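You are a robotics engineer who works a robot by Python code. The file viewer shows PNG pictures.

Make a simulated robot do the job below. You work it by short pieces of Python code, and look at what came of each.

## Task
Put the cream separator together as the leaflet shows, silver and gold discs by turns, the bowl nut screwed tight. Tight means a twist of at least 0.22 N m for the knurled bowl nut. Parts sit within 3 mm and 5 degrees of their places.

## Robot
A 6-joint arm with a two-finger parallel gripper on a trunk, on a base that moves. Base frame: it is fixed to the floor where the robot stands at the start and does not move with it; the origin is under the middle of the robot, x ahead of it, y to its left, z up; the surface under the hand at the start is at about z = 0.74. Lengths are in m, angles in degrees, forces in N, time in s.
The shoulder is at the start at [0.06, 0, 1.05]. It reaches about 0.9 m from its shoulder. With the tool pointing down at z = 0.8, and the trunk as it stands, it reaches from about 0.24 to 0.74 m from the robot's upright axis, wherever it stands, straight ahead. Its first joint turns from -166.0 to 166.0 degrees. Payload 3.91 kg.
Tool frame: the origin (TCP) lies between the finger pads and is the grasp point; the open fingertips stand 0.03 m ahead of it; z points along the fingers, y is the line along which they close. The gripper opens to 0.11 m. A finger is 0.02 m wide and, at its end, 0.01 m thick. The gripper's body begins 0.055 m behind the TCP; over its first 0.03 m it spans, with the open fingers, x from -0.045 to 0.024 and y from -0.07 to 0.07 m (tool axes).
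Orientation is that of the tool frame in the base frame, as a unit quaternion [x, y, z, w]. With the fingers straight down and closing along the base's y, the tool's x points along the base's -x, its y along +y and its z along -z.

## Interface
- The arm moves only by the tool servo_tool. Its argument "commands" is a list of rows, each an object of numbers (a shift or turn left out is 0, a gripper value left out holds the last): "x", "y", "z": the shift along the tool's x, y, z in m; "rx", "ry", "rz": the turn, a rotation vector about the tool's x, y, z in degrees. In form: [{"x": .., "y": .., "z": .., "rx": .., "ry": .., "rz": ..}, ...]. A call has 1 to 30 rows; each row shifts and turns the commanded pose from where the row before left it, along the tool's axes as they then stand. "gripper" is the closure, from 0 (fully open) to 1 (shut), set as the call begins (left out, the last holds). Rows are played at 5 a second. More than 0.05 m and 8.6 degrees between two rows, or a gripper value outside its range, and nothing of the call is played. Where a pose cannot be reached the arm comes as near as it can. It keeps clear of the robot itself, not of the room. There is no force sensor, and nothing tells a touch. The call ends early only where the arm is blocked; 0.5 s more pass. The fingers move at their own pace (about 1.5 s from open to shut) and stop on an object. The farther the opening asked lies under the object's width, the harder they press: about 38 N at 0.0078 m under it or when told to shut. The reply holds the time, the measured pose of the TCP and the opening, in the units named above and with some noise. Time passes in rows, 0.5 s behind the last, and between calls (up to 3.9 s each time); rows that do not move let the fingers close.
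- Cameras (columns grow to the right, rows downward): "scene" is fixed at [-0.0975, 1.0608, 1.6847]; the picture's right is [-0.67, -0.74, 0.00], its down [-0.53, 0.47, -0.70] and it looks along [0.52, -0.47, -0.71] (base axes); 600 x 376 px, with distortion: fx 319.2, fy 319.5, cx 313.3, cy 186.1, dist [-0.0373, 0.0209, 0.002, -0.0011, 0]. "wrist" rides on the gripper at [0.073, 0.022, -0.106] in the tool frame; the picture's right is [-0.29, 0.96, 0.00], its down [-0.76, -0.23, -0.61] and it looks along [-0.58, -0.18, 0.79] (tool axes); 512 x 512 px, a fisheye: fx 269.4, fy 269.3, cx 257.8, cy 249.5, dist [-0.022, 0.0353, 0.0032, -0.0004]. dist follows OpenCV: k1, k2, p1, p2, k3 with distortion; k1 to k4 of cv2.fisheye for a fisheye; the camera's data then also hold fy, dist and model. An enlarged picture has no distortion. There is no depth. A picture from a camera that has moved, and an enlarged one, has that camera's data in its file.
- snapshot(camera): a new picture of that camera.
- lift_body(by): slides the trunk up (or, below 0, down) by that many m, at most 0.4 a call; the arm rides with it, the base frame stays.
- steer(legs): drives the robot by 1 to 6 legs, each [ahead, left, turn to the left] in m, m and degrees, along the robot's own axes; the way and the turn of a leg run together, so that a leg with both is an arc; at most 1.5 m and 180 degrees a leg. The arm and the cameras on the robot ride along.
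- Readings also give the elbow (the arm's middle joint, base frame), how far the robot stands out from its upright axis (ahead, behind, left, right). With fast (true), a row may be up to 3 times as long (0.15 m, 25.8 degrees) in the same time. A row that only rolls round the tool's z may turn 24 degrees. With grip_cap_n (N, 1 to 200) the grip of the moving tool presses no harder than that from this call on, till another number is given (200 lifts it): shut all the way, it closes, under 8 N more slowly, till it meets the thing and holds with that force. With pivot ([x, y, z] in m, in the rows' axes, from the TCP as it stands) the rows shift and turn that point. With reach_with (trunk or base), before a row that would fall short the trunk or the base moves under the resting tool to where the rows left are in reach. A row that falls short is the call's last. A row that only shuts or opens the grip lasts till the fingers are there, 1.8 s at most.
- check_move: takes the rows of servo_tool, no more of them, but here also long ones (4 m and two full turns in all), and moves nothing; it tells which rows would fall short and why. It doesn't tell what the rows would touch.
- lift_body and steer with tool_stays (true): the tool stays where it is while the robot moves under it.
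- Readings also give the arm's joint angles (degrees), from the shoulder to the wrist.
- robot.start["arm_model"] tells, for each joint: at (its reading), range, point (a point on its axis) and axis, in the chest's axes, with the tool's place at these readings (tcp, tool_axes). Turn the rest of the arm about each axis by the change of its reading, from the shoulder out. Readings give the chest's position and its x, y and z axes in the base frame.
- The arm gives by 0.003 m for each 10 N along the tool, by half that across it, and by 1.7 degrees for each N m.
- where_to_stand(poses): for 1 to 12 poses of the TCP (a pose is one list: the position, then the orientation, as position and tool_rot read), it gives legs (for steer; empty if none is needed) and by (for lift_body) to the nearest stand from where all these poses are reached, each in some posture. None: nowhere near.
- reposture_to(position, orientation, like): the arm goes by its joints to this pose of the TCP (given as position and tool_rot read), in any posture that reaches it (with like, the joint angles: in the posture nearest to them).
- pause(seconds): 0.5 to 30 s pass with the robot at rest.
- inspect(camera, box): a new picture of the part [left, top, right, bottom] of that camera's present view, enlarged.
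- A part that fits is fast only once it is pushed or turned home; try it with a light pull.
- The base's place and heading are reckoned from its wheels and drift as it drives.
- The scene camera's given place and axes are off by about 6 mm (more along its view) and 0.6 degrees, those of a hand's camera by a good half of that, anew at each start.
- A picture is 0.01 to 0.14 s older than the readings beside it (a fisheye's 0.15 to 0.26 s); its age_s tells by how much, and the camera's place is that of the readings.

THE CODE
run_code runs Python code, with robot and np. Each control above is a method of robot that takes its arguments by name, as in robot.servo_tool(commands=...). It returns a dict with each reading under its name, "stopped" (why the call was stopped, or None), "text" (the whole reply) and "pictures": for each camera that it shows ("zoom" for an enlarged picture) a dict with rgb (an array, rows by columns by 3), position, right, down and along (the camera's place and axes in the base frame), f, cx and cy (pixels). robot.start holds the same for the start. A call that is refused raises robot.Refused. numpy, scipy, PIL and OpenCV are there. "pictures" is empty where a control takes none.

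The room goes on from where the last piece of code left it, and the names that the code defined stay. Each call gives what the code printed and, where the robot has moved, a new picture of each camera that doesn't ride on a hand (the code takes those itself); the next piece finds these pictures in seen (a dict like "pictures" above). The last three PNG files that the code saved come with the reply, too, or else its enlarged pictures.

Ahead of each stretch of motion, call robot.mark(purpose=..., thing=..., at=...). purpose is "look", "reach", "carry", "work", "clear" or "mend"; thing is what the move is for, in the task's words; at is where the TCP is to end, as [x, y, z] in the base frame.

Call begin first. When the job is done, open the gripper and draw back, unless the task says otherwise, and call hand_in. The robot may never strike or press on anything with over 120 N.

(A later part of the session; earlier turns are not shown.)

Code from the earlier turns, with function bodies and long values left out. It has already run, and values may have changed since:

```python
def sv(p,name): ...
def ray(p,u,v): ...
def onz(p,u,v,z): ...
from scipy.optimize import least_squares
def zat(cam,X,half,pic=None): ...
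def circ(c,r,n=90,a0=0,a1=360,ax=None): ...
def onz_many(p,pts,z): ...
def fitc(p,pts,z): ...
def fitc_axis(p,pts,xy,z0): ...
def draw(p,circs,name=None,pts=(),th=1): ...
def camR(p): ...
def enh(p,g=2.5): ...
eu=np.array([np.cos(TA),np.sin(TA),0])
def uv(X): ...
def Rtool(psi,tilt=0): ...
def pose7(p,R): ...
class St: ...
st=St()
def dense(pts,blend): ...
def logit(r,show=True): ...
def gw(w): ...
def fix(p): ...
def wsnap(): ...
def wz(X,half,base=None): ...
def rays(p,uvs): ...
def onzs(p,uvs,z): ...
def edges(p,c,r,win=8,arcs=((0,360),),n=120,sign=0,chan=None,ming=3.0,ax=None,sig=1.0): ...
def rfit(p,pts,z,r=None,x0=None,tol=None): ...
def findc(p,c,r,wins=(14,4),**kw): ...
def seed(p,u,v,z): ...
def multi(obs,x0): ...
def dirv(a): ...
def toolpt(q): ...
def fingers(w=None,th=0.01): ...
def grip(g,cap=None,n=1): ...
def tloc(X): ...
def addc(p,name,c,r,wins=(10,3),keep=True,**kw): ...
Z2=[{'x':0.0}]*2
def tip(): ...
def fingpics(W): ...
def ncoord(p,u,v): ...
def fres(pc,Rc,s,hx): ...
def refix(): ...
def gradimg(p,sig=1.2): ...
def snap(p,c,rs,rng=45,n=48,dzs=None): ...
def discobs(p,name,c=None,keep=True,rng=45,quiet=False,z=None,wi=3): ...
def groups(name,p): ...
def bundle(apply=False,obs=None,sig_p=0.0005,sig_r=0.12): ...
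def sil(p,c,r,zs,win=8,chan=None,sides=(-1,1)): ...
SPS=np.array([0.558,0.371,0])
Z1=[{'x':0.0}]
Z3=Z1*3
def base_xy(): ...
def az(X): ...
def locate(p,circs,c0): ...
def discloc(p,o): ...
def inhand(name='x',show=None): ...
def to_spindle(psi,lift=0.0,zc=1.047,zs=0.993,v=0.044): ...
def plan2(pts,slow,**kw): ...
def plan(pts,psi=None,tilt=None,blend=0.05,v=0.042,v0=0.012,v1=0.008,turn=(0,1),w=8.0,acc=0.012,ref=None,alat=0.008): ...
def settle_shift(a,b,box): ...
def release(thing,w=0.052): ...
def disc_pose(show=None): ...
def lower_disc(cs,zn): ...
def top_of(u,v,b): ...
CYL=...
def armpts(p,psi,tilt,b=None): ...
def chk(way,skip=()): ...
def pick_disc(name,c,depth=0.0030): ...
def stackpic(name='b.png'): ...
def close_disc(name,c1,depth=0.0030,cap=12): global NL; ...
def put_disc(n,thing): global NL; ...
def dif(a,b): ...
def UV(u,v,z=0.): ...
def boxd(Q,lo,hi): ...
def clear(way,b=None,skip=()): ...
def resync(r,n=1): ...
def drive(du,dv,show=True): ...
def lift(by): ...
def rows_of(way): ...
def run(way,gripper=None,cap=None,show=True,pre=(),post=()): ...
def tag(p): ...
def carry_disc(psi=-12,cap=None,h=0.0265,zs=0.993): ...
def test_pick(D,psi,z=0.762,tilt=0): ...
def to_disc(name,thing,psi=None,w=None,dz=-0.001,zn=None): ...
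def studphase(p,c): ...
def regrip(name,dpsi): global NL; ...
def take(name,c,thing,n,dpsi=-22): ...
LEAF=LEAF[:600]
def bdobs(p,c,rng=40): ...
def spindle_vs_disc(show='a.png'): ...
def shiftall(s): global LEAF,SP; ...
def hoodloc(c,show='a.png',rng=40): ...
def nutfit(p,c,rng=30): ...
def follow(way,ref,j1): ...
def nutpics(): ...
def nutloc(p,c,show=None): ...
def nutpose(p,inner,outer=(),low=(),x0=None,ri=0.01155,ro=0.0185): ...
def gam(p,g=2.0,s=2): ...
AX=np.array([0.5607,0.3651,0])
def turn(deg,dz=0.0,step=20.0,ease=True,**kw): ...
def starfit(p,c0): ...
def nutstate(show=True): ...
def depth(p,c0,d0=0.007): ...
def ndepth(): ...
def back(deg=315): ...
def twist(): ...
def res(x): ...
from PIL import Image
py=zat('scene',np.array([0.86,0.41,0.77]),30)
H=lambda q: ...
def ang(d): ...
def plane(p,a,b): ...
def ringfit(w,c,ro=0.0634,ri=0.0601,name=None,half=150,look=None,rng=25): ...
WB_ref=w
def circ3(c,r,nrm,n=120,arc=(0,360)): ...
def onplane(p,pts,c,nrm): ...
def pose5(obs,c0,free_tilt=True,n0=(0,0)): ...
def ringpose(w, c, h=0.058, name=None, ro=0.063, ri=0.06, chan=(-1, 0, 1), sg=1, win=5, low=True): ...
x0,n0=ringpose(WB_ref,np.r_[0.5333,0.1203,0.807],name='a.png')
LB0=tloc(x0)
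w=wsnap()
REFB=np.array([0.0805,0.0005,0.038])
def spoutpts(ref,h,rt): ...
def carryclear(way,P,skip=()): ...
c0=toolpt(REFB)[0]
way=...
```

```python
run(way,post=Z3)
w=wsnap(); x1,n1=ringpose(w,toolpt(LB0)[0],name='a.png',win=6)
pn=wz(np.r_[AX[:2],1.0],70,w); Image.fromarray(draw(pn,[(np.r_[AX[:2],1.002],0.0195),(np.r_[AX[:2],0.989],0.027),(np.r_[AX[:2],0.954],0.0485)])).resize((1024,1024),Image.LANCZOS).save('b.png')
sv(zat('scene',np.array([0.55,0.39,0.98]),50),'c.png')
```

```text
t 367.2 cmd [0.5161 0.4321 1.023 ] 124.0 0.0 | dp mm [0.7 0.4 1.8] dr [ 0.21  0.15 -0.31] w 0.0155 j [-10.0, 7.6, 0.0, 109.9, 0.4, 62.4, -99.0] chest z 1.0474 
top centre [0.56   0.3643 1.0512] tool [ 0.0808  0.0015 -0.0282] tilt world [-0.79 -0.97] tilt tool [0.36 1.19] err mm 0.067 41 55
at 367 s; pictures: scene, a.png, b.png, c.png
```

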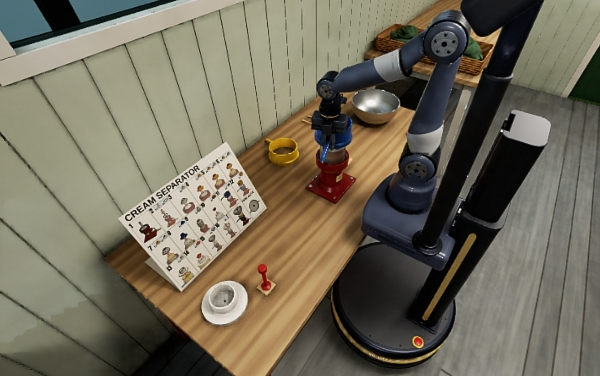

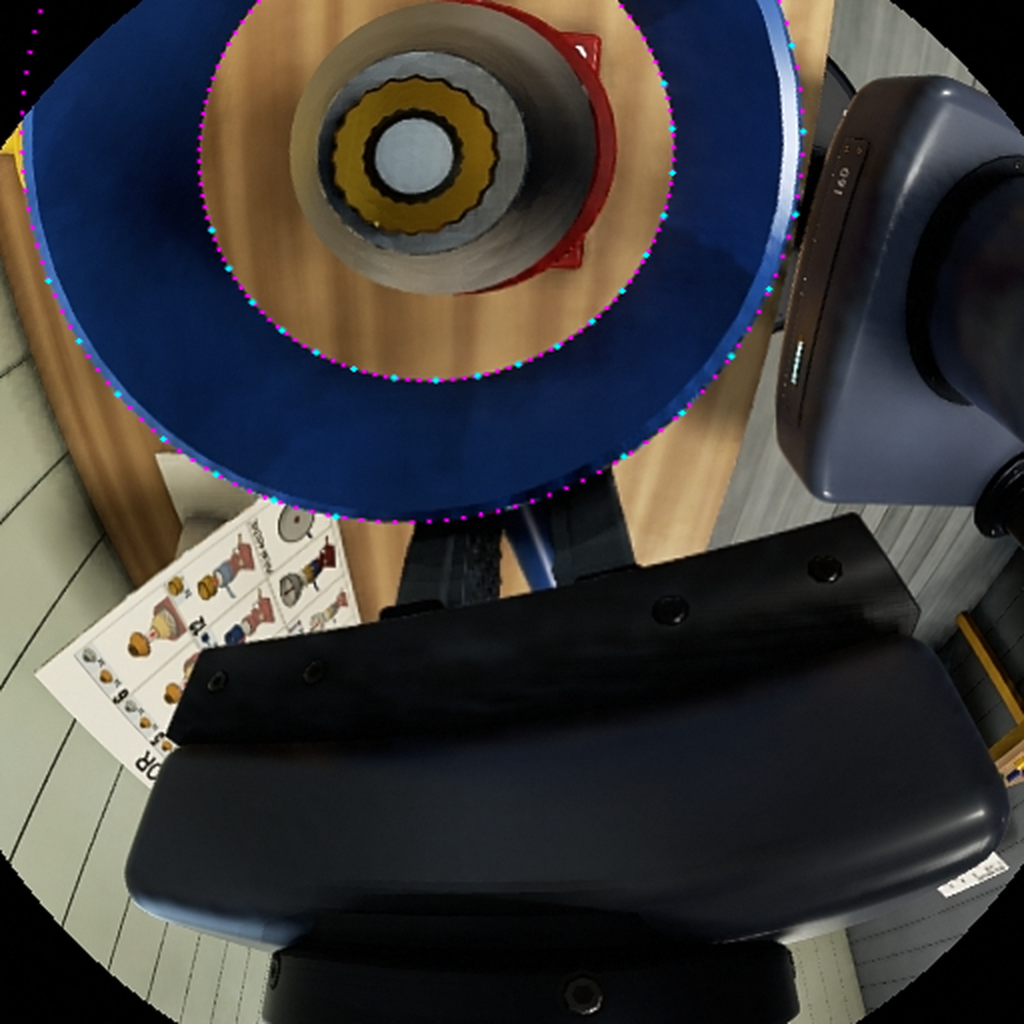

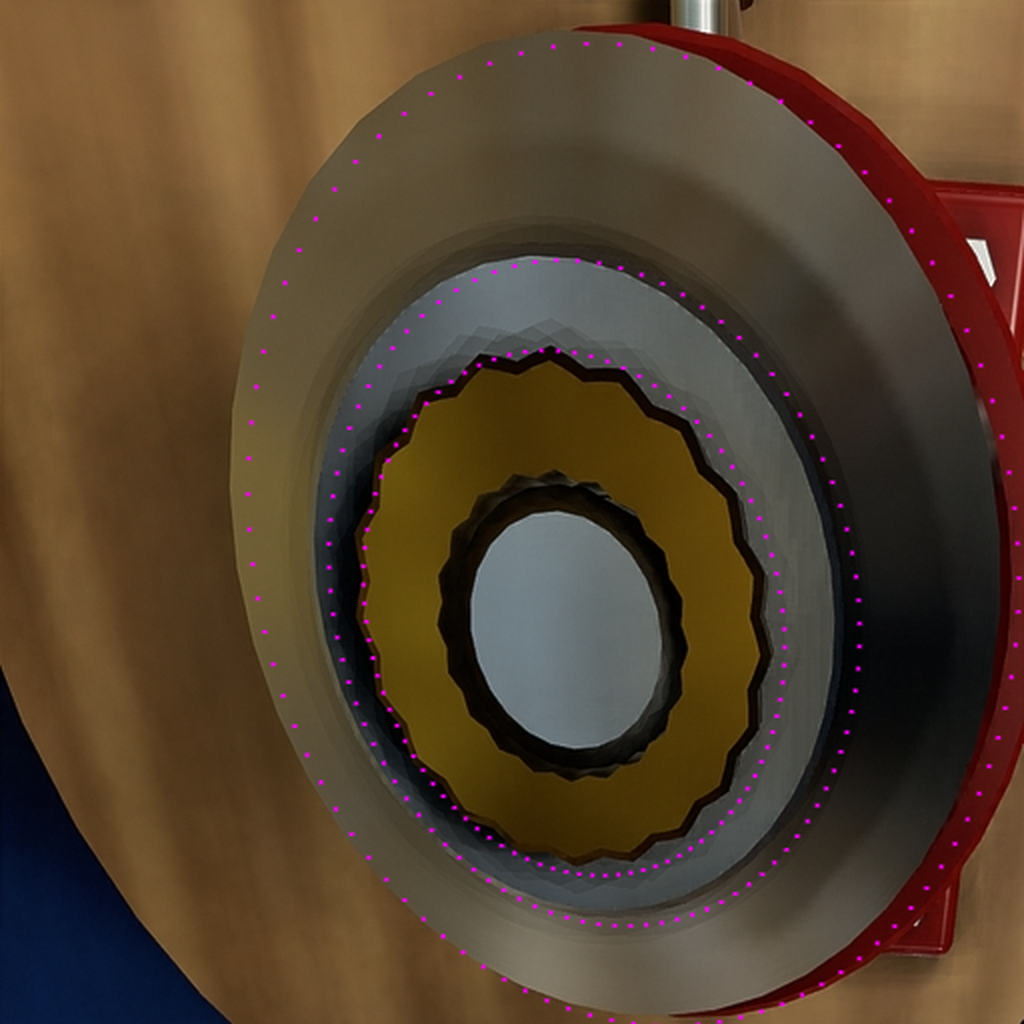

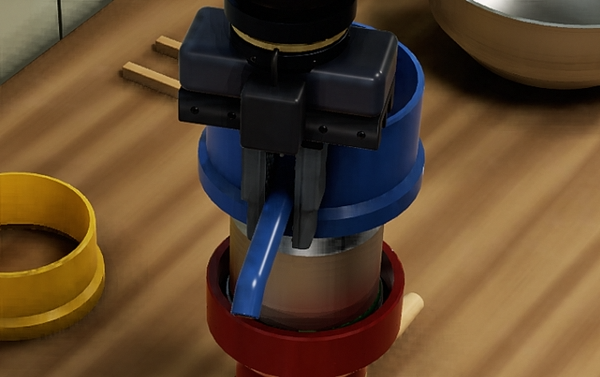

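```python
def axisfit(w,c,half=70,name=None,zt=1.002):
    pn=wz(np.r_[c[:2],0.99],half,w); out={}
    for nm,z,r,rg in (('tip',zt,0.0088,14),('neck',0.989,0.0265,14),('hood',0.954,0.0485,14)):
        try:
            c2=snap(pn,np.r_[c[:2],z],[r],rng=rg); cc,rr,k=findc(pn,c2,r,wins=(7,3)); out[nm]=(cc,rr,k); print(nm,cc,round(rr,4),len(k))
        except Exception as e: print(nm,'fail',e)
    if name: Image.fromarray(draw(pn,[(c_,r_) for c_,r_,_ in out.values()])).resize((1024,1024),Image.LANCZOS).save(name)
    return out,pn
o,pn=axisfit(w,AX,name='b.png')
k=edges(pn,np.r_[o['hood'][0][:2],0.9015],0.0636,win=6,arcs=((180,300),),n=160,chan=(1,-1,0),sign=-1)
print(len(k),fitc(pn,k,0.9015))
print('ring foot',x1-0.058*n1,' bottom',x1-0.067*n1)
```

```text
tip [0.5617 0.3648 1.002 ] 0.0088 120
neck [0.5628 0.3647 0.989 ] 0.0263 108
hood [0.5631 0.3645 0.954 ] 0.0481 111
27 (array([0.5622, 0.3643, 0.0631]), np.float64(0.0013496629196035892))
ring foot [0.5608 0.3653 0.9932]  bottom [0.5609 0.3654 0.9842]
at 367 s; pictures: b.png
```

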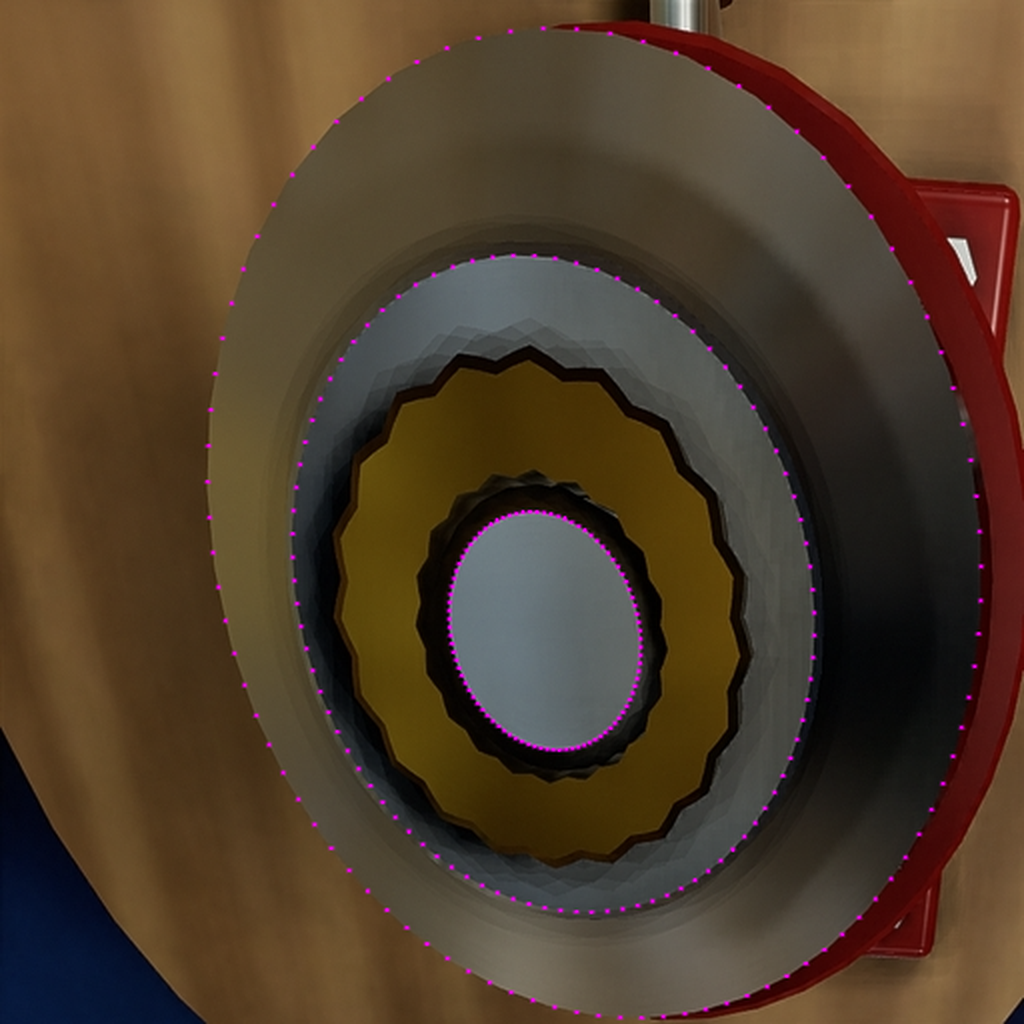

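```python
d=np.array([0.0011,-0.0008,0])
way=plan([st.p+d+[0,0,-0.03],np.r_[(st.p+d)[:2],0.946]],v=0.02,blend=0.01,v1=0.005)
run(way,post=Z2)
w=wsnap(); x1,n1=ringpose(w,toolpt(LB0)[0],name='a.png',win=4)
print('ring foot',x1-0.058*n1,' bottom',x1-0.067*n1)
o,pn=axisfit(w,np.array([0.562,0.3646]),half=115,name='b.png')
pS=zat('scene',np.array([0.555,0.38,0.91]),28); sv(pS,'c.png')
```

```text
t 368.7 cmd [0.5172 0.4313 0.946 ] 124.0 0.0 | dp mm [ 0.6 -0.   3.8] dr [ 0.21  0.15 -0.31] w 0.0155 j [-9.8, 16.8, 0.0, 115.9, 0.5, 47.4, -99.3] chest z 1.0474 
top centre [0.5614 0.3635 0.9743] tool [ 0.0809  0.0013 -0.0283] tilt world [-0.47 -0.87] tilt tool [0.46 0.87] err mm 0.075 41 21
ring foot [0.5619 0.3644 0.9163]  bottom [0.5619 0.3645 0.9073]
tip [0.5592 0.3644 1.002 ] 0.0083 120
neck [0.5611 0.3642 0.989 ] 0.0257 66
hood [0.5613 0.3705 0.954 ] 0.0486 22
at 369 s; pictures: scene, a.png, b.png, c.png
```

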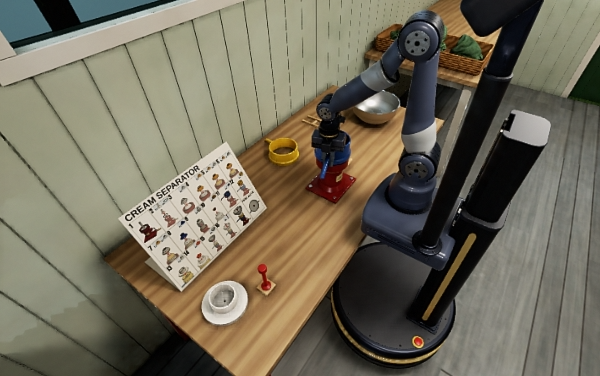

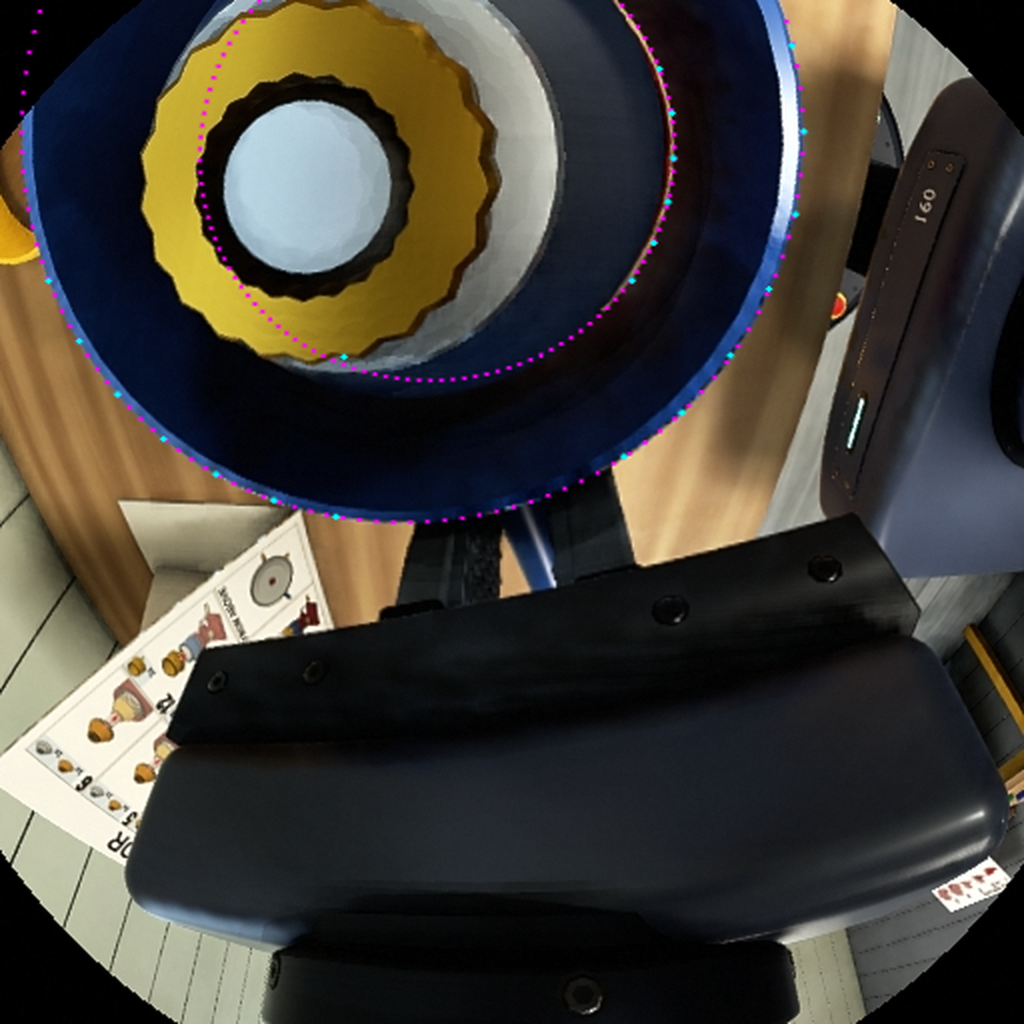

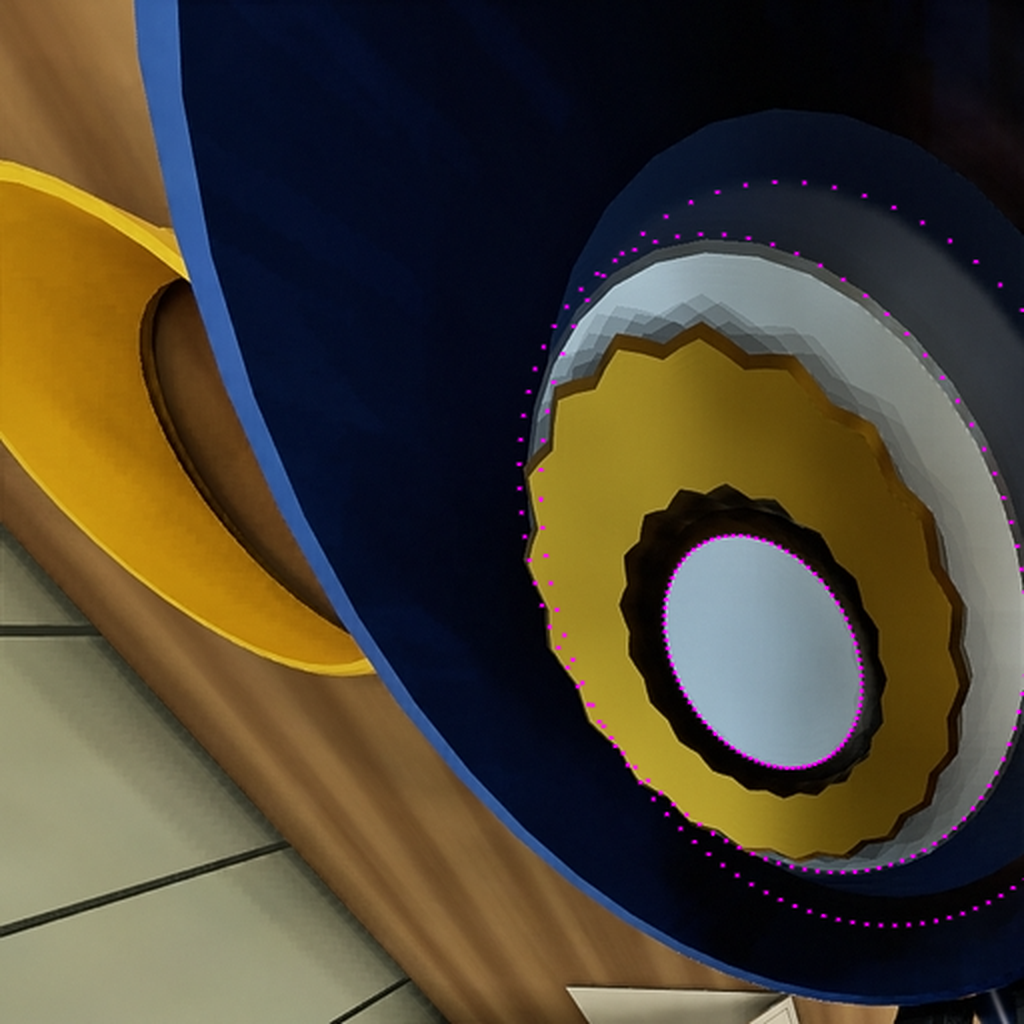

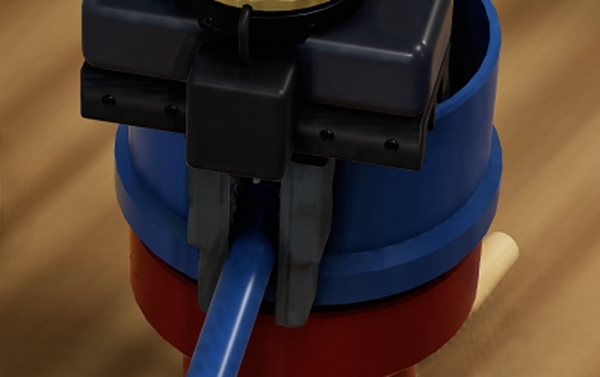

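```python
print('tip r=.009',locate(pn,[(o['tip'][2],0.009,0)],o['tip'][0]))
print('neck',locate(pn,[(o['neck'][2],0.0268,0)],o['neck'][0]))
s1,e=sil(pS,SPS,0.0695,[0.911,0.914,0.917,0.92],win=14); print((s1*[1,1e3,1e3]).round(3))
s2,e=sil(pS,SPS,0.0636,[0.880,0.884,0.888,0.892],win=10); print((s2*[1,1e3,1e3]).round(3),e)
```

```text
tip r=.009 [0.5606 0.365  0.9981]
neck [0.5619 0.3645 0.9865]
[[ 0.911 -1.495 68.685]
 [ 0.914 -1.542 68.847]
 [ 0.917 -1.525 68.896]
 [ 0.92  -1.64  68.687]]
[[ 0.88  -0.613 63.689]
 [ 0.884 -1.525 64.655]
 [ 0.888 -1.094 65.781]
 [ 0.892  1.278 64.529]] [-0.7249 -0.6889  0.    ]
at 369 s; pictures: none, as the robot has not moved
```

```python
d=np.array([-0.0009,0.0003,0])
way=plan([st.p+d+[0,0,-0.004],np.r_[(st.p+d)[:2],0.930]],v=0.005,v0=0.004,v1=0.003,blend=0.002)
run(way,post=Z1)
w=wsnap(); Image.fromarray(w['rgb']).resize((1024,1024),Image.LANCZOS).save('a.png')
k1=edges(w,toolpt(LB0)[0],0.063,win=5,arcs=((24,102),(146,224)),n=100,chan=(-1,0,1),sign=-1,ming=4,sig=0.7); xx=locate(w,[(k1,0.063,0)],toolpt(LB0)[0]); print('ring top',xx,tloc(xx),'ref',LB0)
pS2=zat('scene',np.array([0.555,0.38,0.91]),28); sv(pS2,'c.png')
```

```text
t 370.0 cmd [0.5163 0.4316 0.93  ] 124.0 0.0 | dp mm [1.9 0.1 3.6] dr [ 0.21  0.15 -0.21] w 0.0155 j [-9.9, 19.1, 0.0, 116.9, 0.5, 44.0, -99.3] chest z 1.0474 
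ring top [0.5611 0.3642 0.9588] [ 0.0809  0.0006 -0.0288] ref [ 0.0805  0.0014 -0.0281]
at 370 s; pictures: scene, a.png, c.png
```

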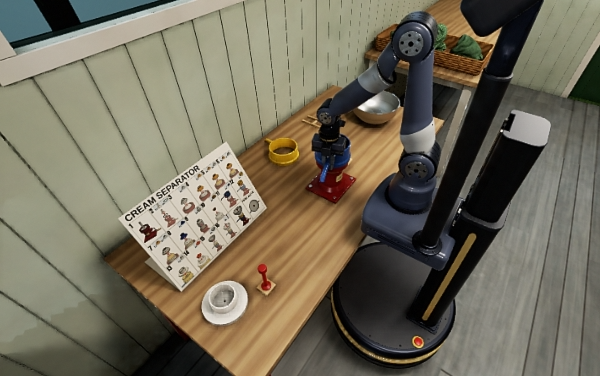

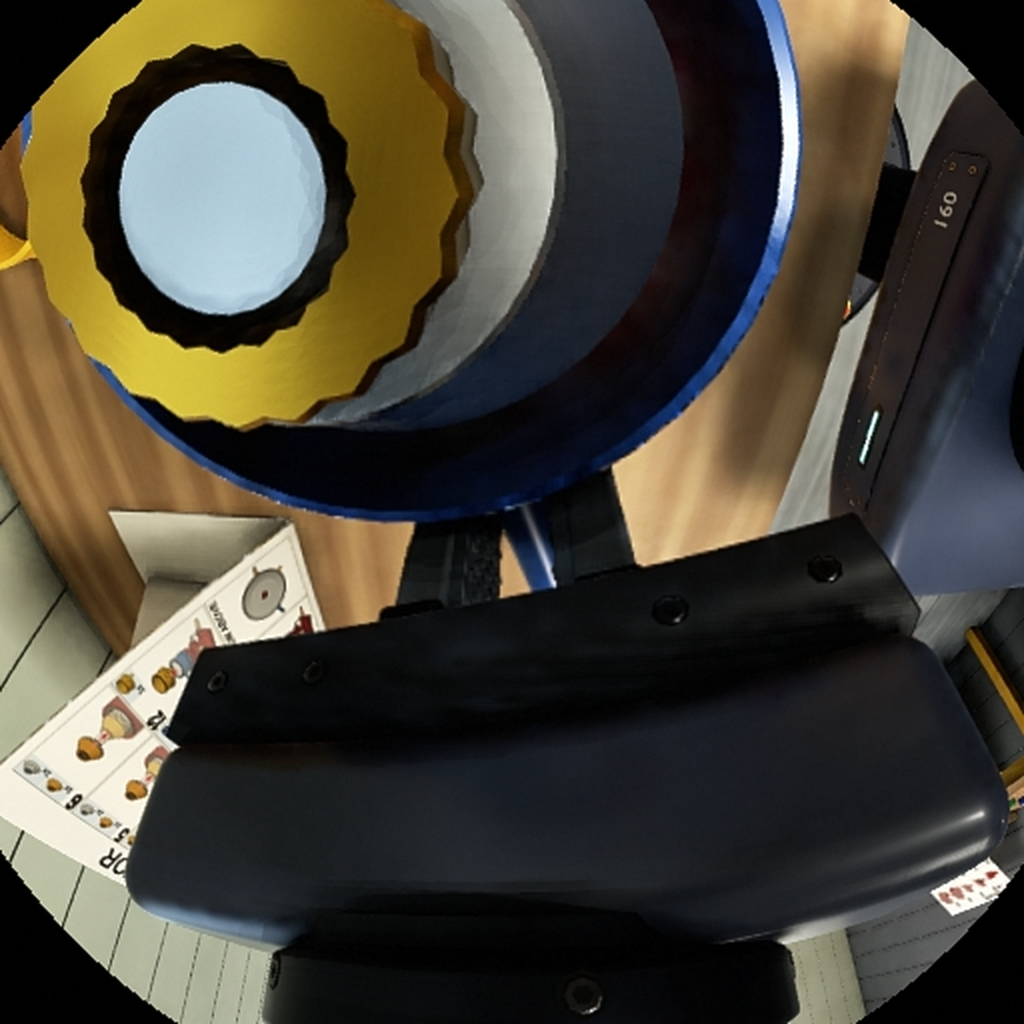

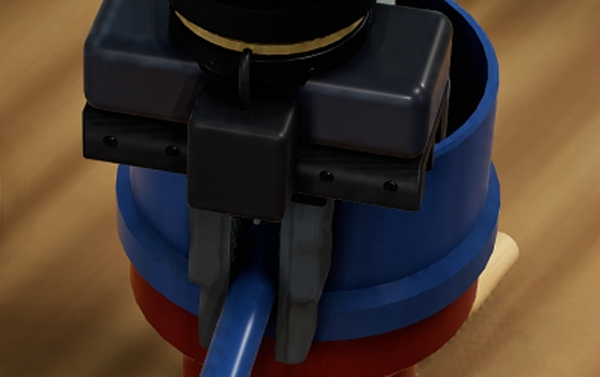

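```python
robot.mark(purpose='clear',thing='blue spout',at=[float(st.p[0]),float(st.p[1]),1.08])
grip(gw(0.05),n=1)
w=wsnap(); Image.fromarray(w['rgb']).resize((1024,1024),Image.LANCZOS).save('a.png')
k1=edges(w,toolpt(LB0)[0],0.063,win=8,arcs=((24,102),(146,224)),n=100,chan=(-1,0,1),sign=-1,ming=4,sig=0.7); xx=locate(w,[(k1,0.063,0)],toolpt(LB0)[0]); print('ring top',xx,tloc(xx),'ref',LB0)
pS3=zat('scene',np.array([0.555,0.38,0.91]),28); sv(pS3,'c.png')
```

```text
t 370.8 cmd [0.5163 0.4316 0.93  ] 124.0 0.0 | dp mm [ 1.5 -0.   3.2] dr [ 0.21  0.15 -0.31] w 0.0502 j [-9.9, 19.1, 0.0, 117.0, 0.5, 44.0, -99.3] chest z 1.0474 
ring top [0.5614 0.3647 0.9565] [ 0.0807  0.     -0.0265] ref [ 0.0805  0.0014 -0.0281]
at 371 s; pictures: scene, a.png, c.png
```

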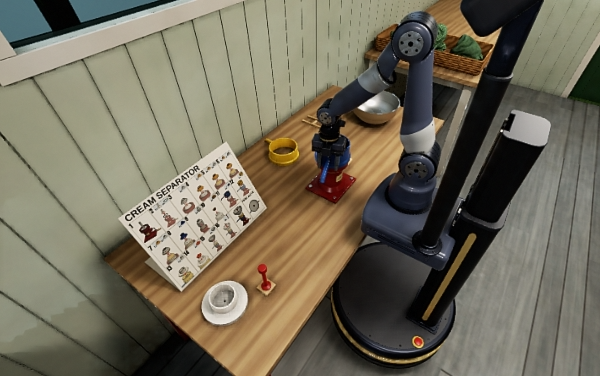

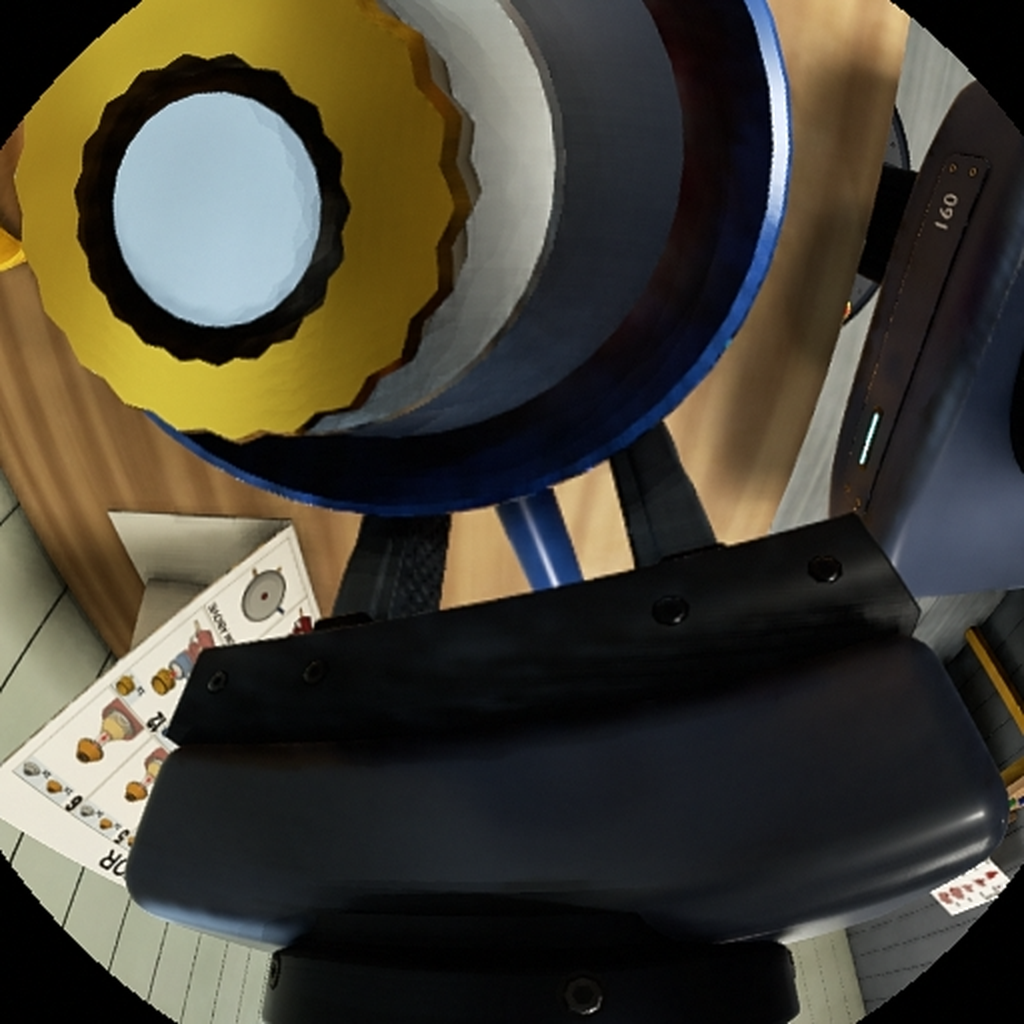

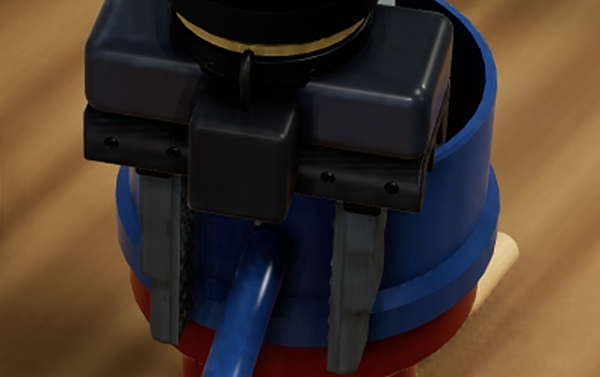

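```python
CYL['stack']=[0.5614,0.3647,0.049,0.99]; CYL['bluetop']=[0.5614,0.3647,0.07,0.96]
CY=np.array([0.841,0.395]); aY=22.0
G=np.r_[CY+0.0805*dirv(aY)[:2],0.84]
way=plan([np.r_[st.p[:2],1.085],np.array([0.68,0.43,1.085]),np.r_[G[:2],0.93],G],psi=aY,blend=0.07,turn=(0.15,0.9))
for q in way: print(q[0],round(q[1]))
print(robot.check_move(commands=rows_of(way+[(np.r_[G[:2],0.775],aY,0)]))['text']); print(clear(way[4:]))
```

```text
[0.5163 0.4316 0.9458] 124
[0.5163 0.4316 0.9699] 124
[0.5163 0.4316 1.0023] 124
[0.5176 0.4316 1.0329] 123
[0.525  0.4315 1.0556] 120
[0.5378 0.4314 1.0711] 117
[0.5567 0.4312 1.0809] 113
[0.5836 0.431  1.085 ] 107
[0.6183 0.4306 1.0849] 100
[0.6524 0.4302 1.0813] 92
[0.6841 0.4298 1.0732] 84
[0.7136 0.4293 1.0609] 76
[0.7411 0.4287 1.0448] 68
[0.7679 0.4282 1.0272] 60
[0.7956 0.4276 1.0089] 52
[0.8248 0.427  0.9897] 44
[0.8563 0.4264 0.969 ] 36
[0.8826 0.4258 0.9474] 30
[0.9007 0.4255 0.9226] 25
[0.9116 0.4252 0.8944] 22
[0.9154 0.4252 0.8693] 22
[0.9156 0.4252 0.8511] 22
[0.9156 0.4252 0.84  ] 22
every row is in reach
{'spindle': (0.049, 'upper'), 'wall': (0.044, 'fore')}
at 371 s; pictures: scene
```

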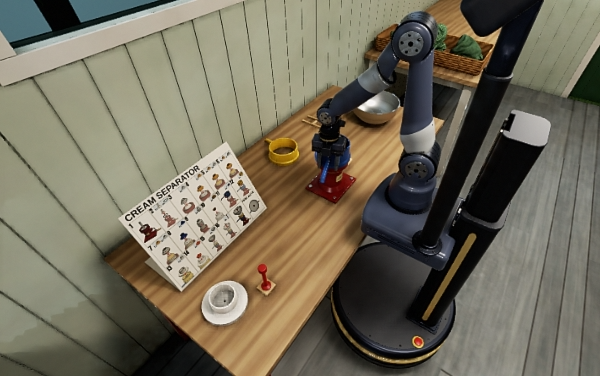

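```python
print(clear([(np.r_[G[:2],z],aY,0) for z in (0.80,0.775)],skip=('yel',)))
```

```text
{'spindle': (0.013, 'upper'), 'stack': (0.021, 'upper'), 'wall': (0.044, 'fore'), 'table': (0.015, 'tip')}
at 371 s; pictures: none, as the robot has not moved
```

```python
G=np.r_[CY+0.079*dirv(aY)[:2],0.776]
for tl in (-8,-10,-12): print(tl,clear([(G,aY,tl)],skip=('yel',)))
Gh=G+[0,0,0.065]
way=plan([np.r_[st.p[:2],1.085],np.array([0.68,0.43,1.085]),np.r_[G[:2],0.93],Gh],psi=aY,tilt=-10,blend=0.07,turn=(0.15,0.9))
print(robot.check_move(commands=rows_of(way+[(G,aY,-10)]))['text']); print(len(way),clear(way[4:]))
```

```text
-8 {'table': (0.016, 'tip')}
-10 {'table': (0.016, 'tip')}
-12 {'table': (0.016, 'tip')}
every row is in reach
23 {}
at 371 s; pictures: scene
```

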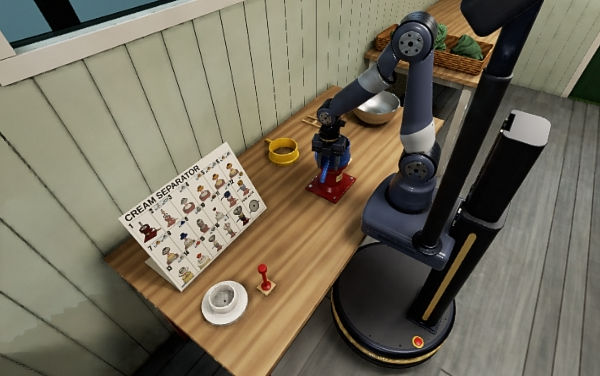

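```python
way=plan([np.r_[st.p[:2],1.085],np.array([0.68,0.43,1.085]),np.r_[G[:2],0.93],Gh],psi=aY,tilt=-8,blend=0.07,turn=(0.15,0.9))
robot.mark(purpose='reach',thing='yellow spout',at=[float(x) for x in G])
run(way,post=Z3)
w=wsnap(); PY0=w
Image.fromarray(w['rgb']).resize((1024,1024),Image.LANCZOS).save('a.png')
x,pr,ko,ki=ringfit(w,np.r_[CY,0.796],name='b.png',half=125,look=np.r_[CY+0.025*dirv(aY)[:2],0.796],rng=30)
pp=wz(np.r_[CY+0.095*dirv(aY)[:2],0.77],50,w); PY3=pp
Image.fromarray(pp['rgb']).resize((1024,1024),Image.LANCZOS).save('c.png')
```

```text
t 376.7 cmd [0.9142 0.4246 0.841 ] 22.0 -8.0 | dp mm [ 1.8 -1.4  2.8] dr [ 0.08 -0.05  0.2 ] w 0.0502 j [5.3, 74.2, 0.0, 33.0, 2.1, 64.9, -13.4] chest z 1.0472 
outer [0.8407 0.3979 0.796 ] 0.0632 90 inner [0.8411 0.3978 0.796 ] 0.0599 68 loc [0.8409 0.3978 0.7956] tool [0.0836 0.0026 0.0341]
at 377 s; pictures: scene, a.png, b.png, c.png
```

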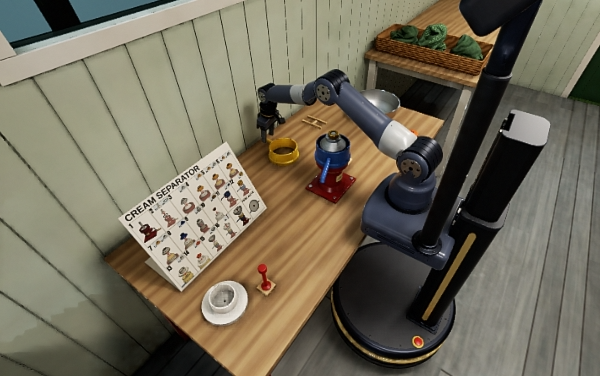

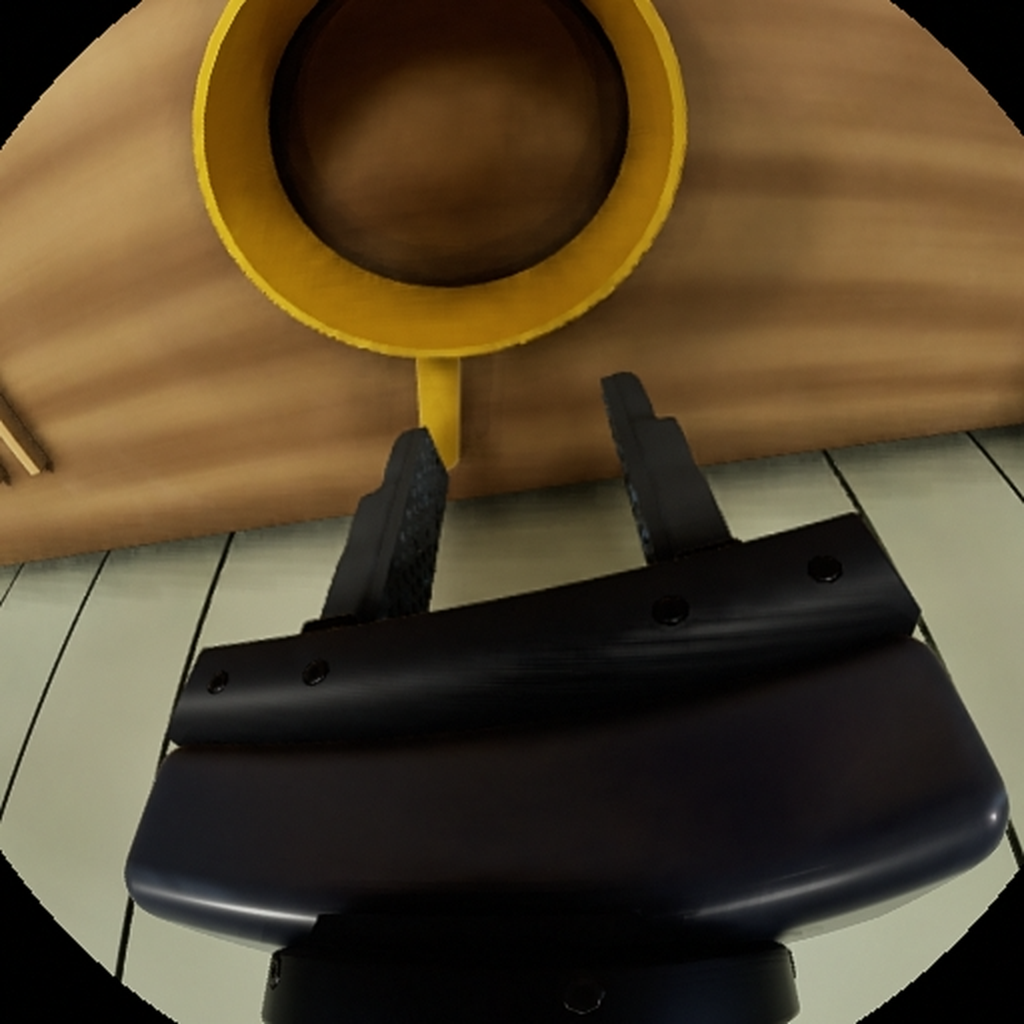

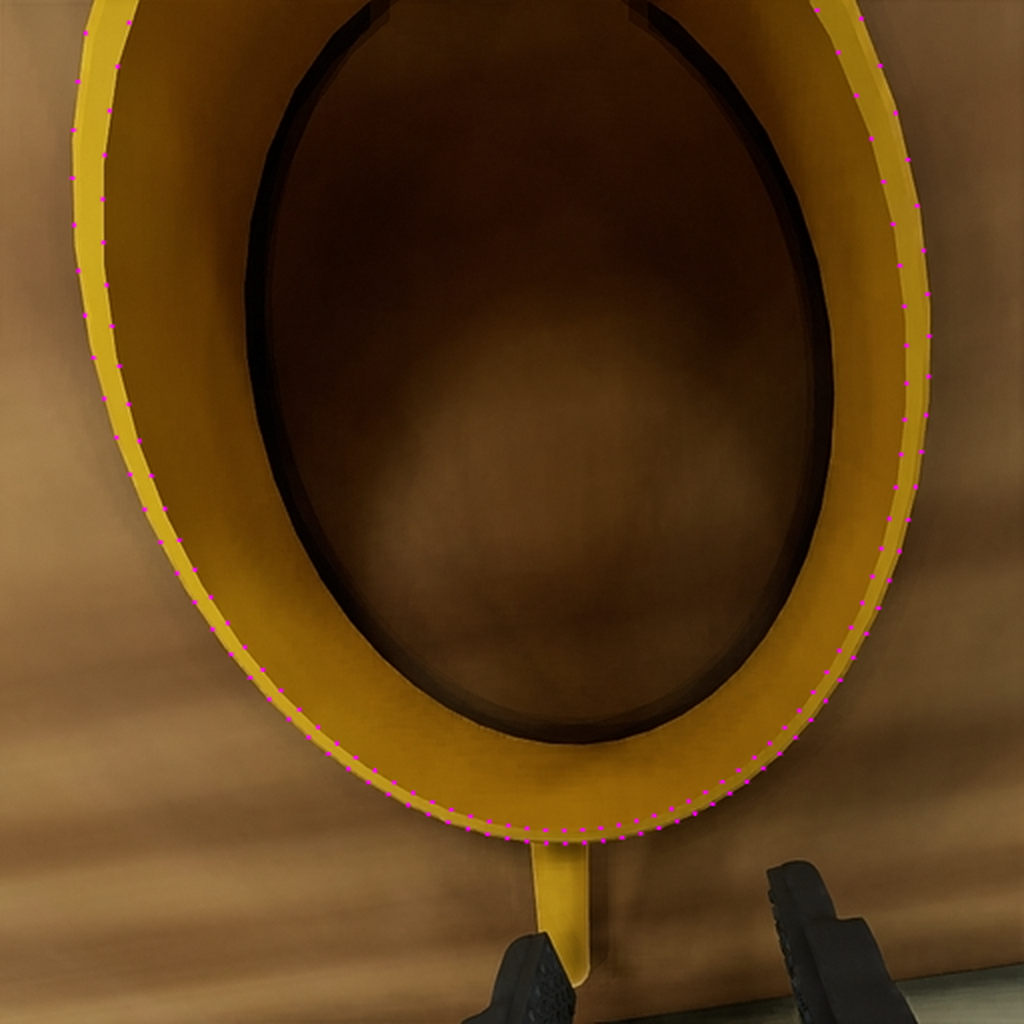

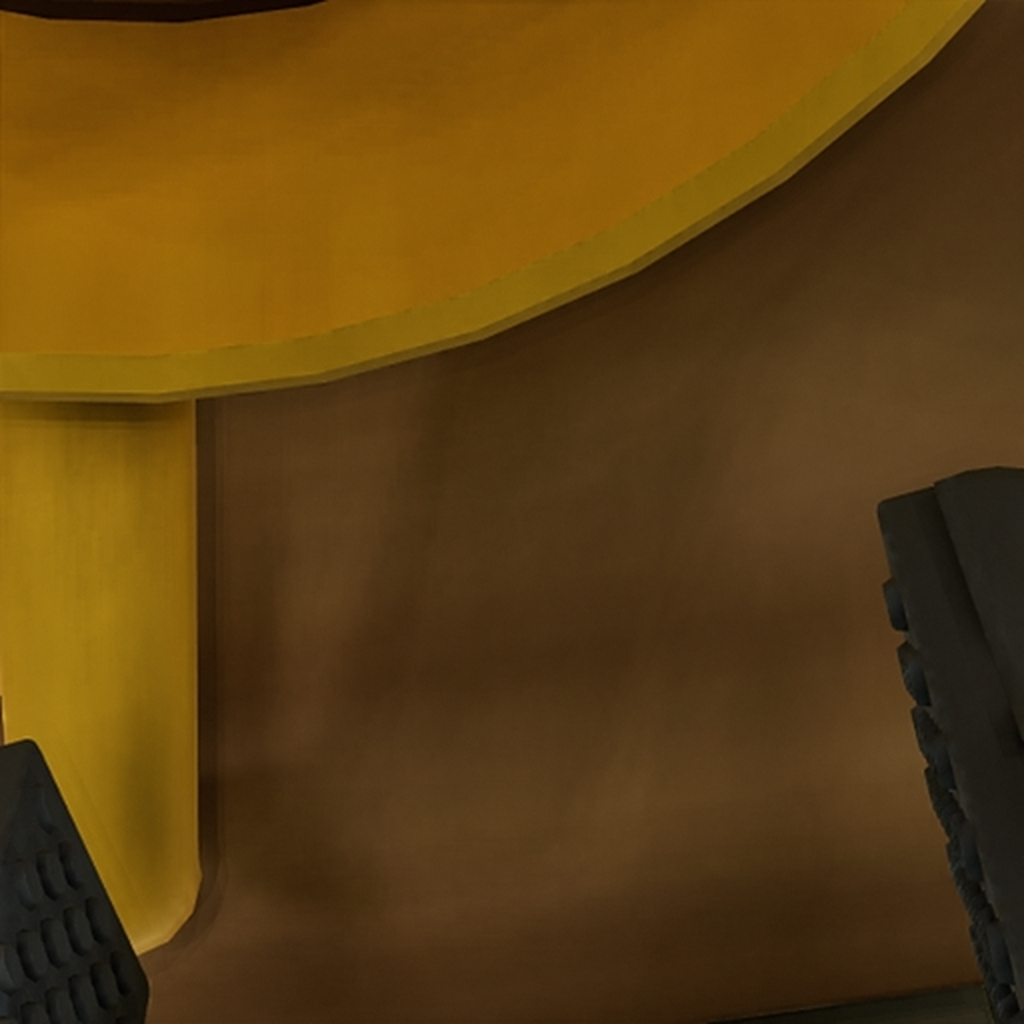

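```python
CY=np.array([0.8409,0.3978])
pp=wz(np.r_[CY+0.095*dirv(4)[:2],0.77],45,w); PY3=pp
Image.fromarray(pp['rgb']).resize((1024,1024),Image.LANCZOS).save('a.png')
py2=zat('scene',np.array([0.89,0.41,0.77]),22); sv(py2,'b.png')
pS4=zat('scene',np.array([0.545,0.40,0.92]),36); Image.fromarray(pS4['rgb']).resize((1200,754),Image.LANCZOS).save('c.png')
```

```text
at 377 s; pictures: a.png, b.png, c.png
```

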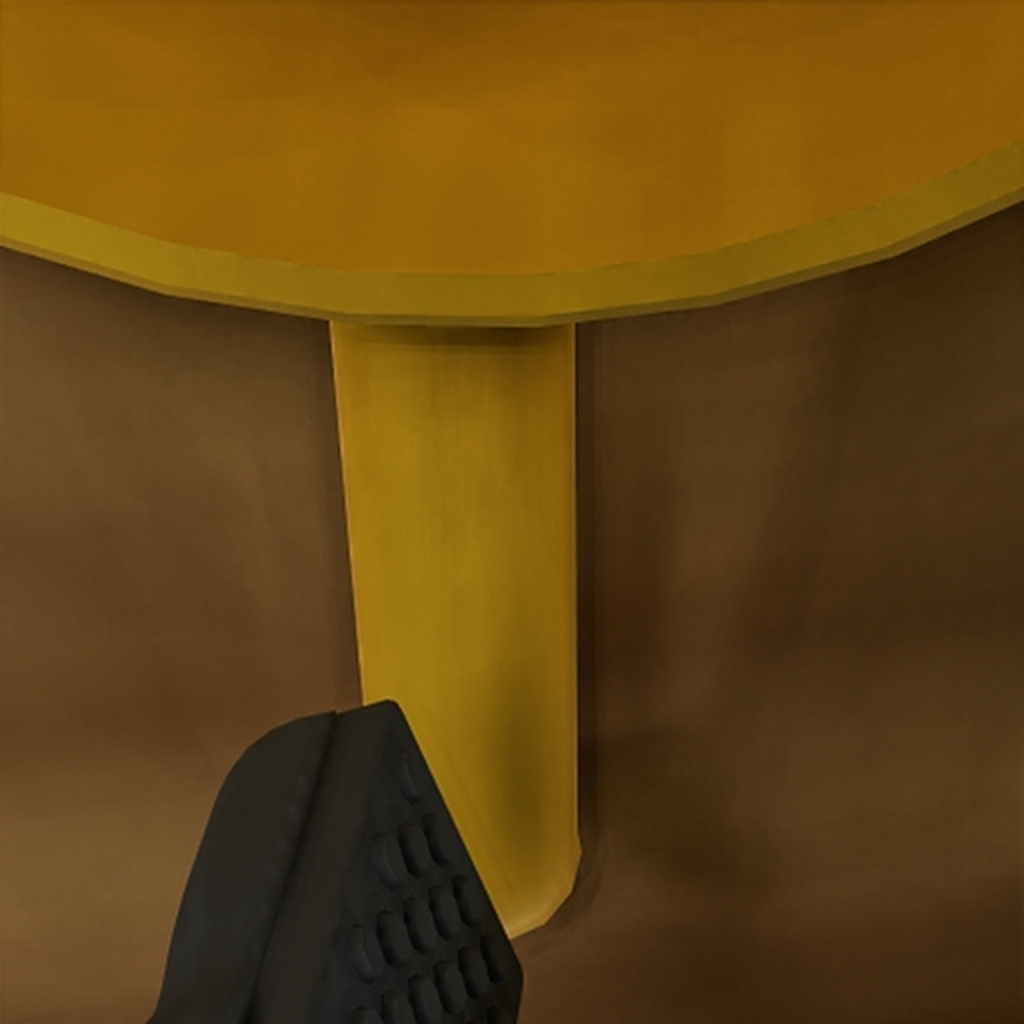

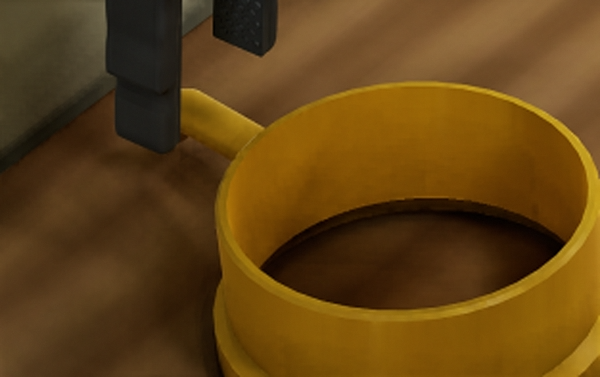

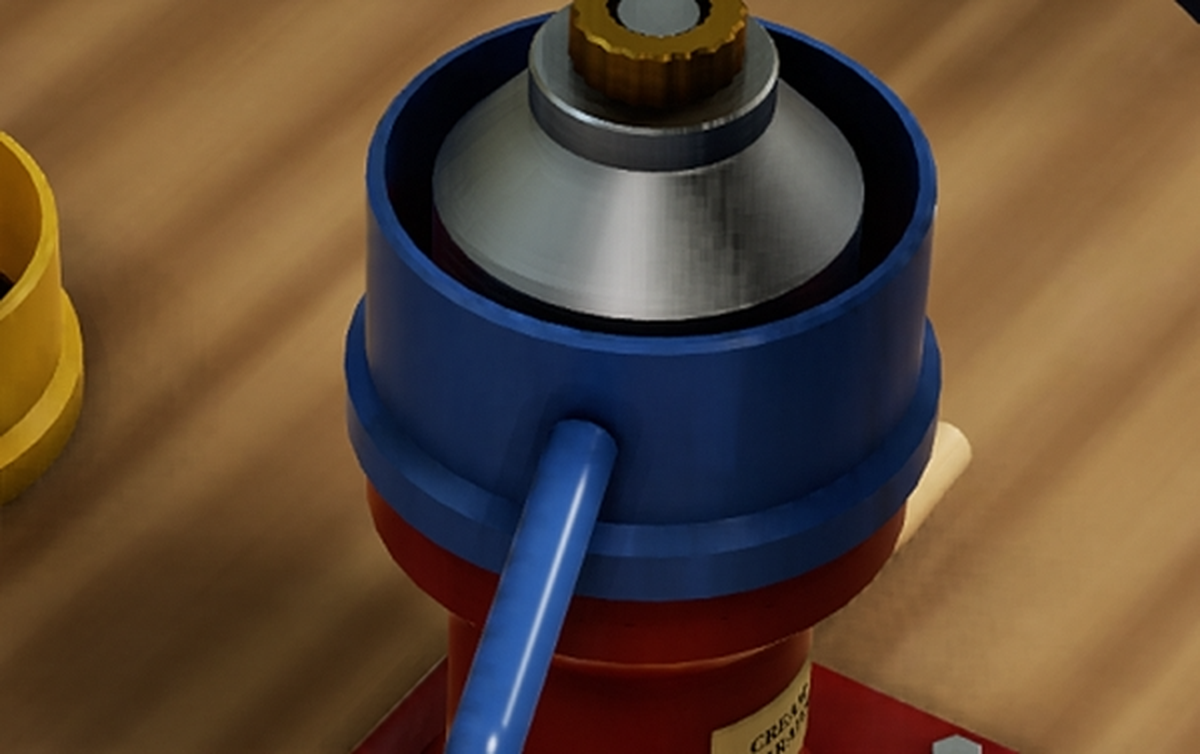

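```python
L=[(330,325),(363,700)]; Rr=[(576,325),(579,830)]
n1=plane(pp,H(L[0]),H(L[1])); n2=plane(pp,H(Rr[0]),H(Rr[1])); nm=(n1+n2)/np.linalg.norm(n1+n2)
# scene offset at the yellow spout
c_s=snap(py,np.r_[CY-[0.003,-0.006],0.7965],[0.0634,0.060],rng=25); cs,rs_,ks=findc(py,c_s,0.060,wins=(4,3)); print('scene ring',cs,rs_)
off=np.r_[CY,0.7956]-cs
for q in [(228,121),(180,97)]:
    d=ray(py,*q); o=py['position']+off; t=((pp['position']-o)@nm)/(d@nm); X=o+t*d; print(X,np.linalg.norm(X[:2]-CY),ang(X[:2]-CY), 'dia',abs((X-pp['position'])@n1)*2)
# blue pipe in the scene frame
cb_=snap(pS4,np.r_[SPS[:2],0.9595],[0.0634,0.060],rng=15); cb2,rb,kb=findc(pS4,cb_,0.060,wins=(4,3)); print('blue top (scene)',cb2,rb)
for q,z in (((583,450),0.9595-0.029),((497,745),0.9595-0.0365)):
    X=onz(pS4,*H(q),z); print(X,np.linalg.norm(X[:2]-cb2[:2]),ang(X[:2]-cb2[:2]))
```

```text
scene ring [0.8365 0.4038 0.7965] 0.06035473371328561
[0.9262 0.3994 0.7699] 0.0853194144179255 1.0730527416915538 dia 0.01566525430031734
[0.9651 0.3997 0.7622] 0.12423678687254291 0.8573332429885712 dia 0.01598451986798475
blue top (scene) [0.5567 0.3747 0.9595] 0.059479618831871736
[0.5209 0.4287 0.9305] 0.06477582372942525 123.53881827272336
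[0.4713 0.501  0.923 ] 0.1524374543599751 124.0836796833346
at 377 s; pictures: none, as the robot has not moved
```

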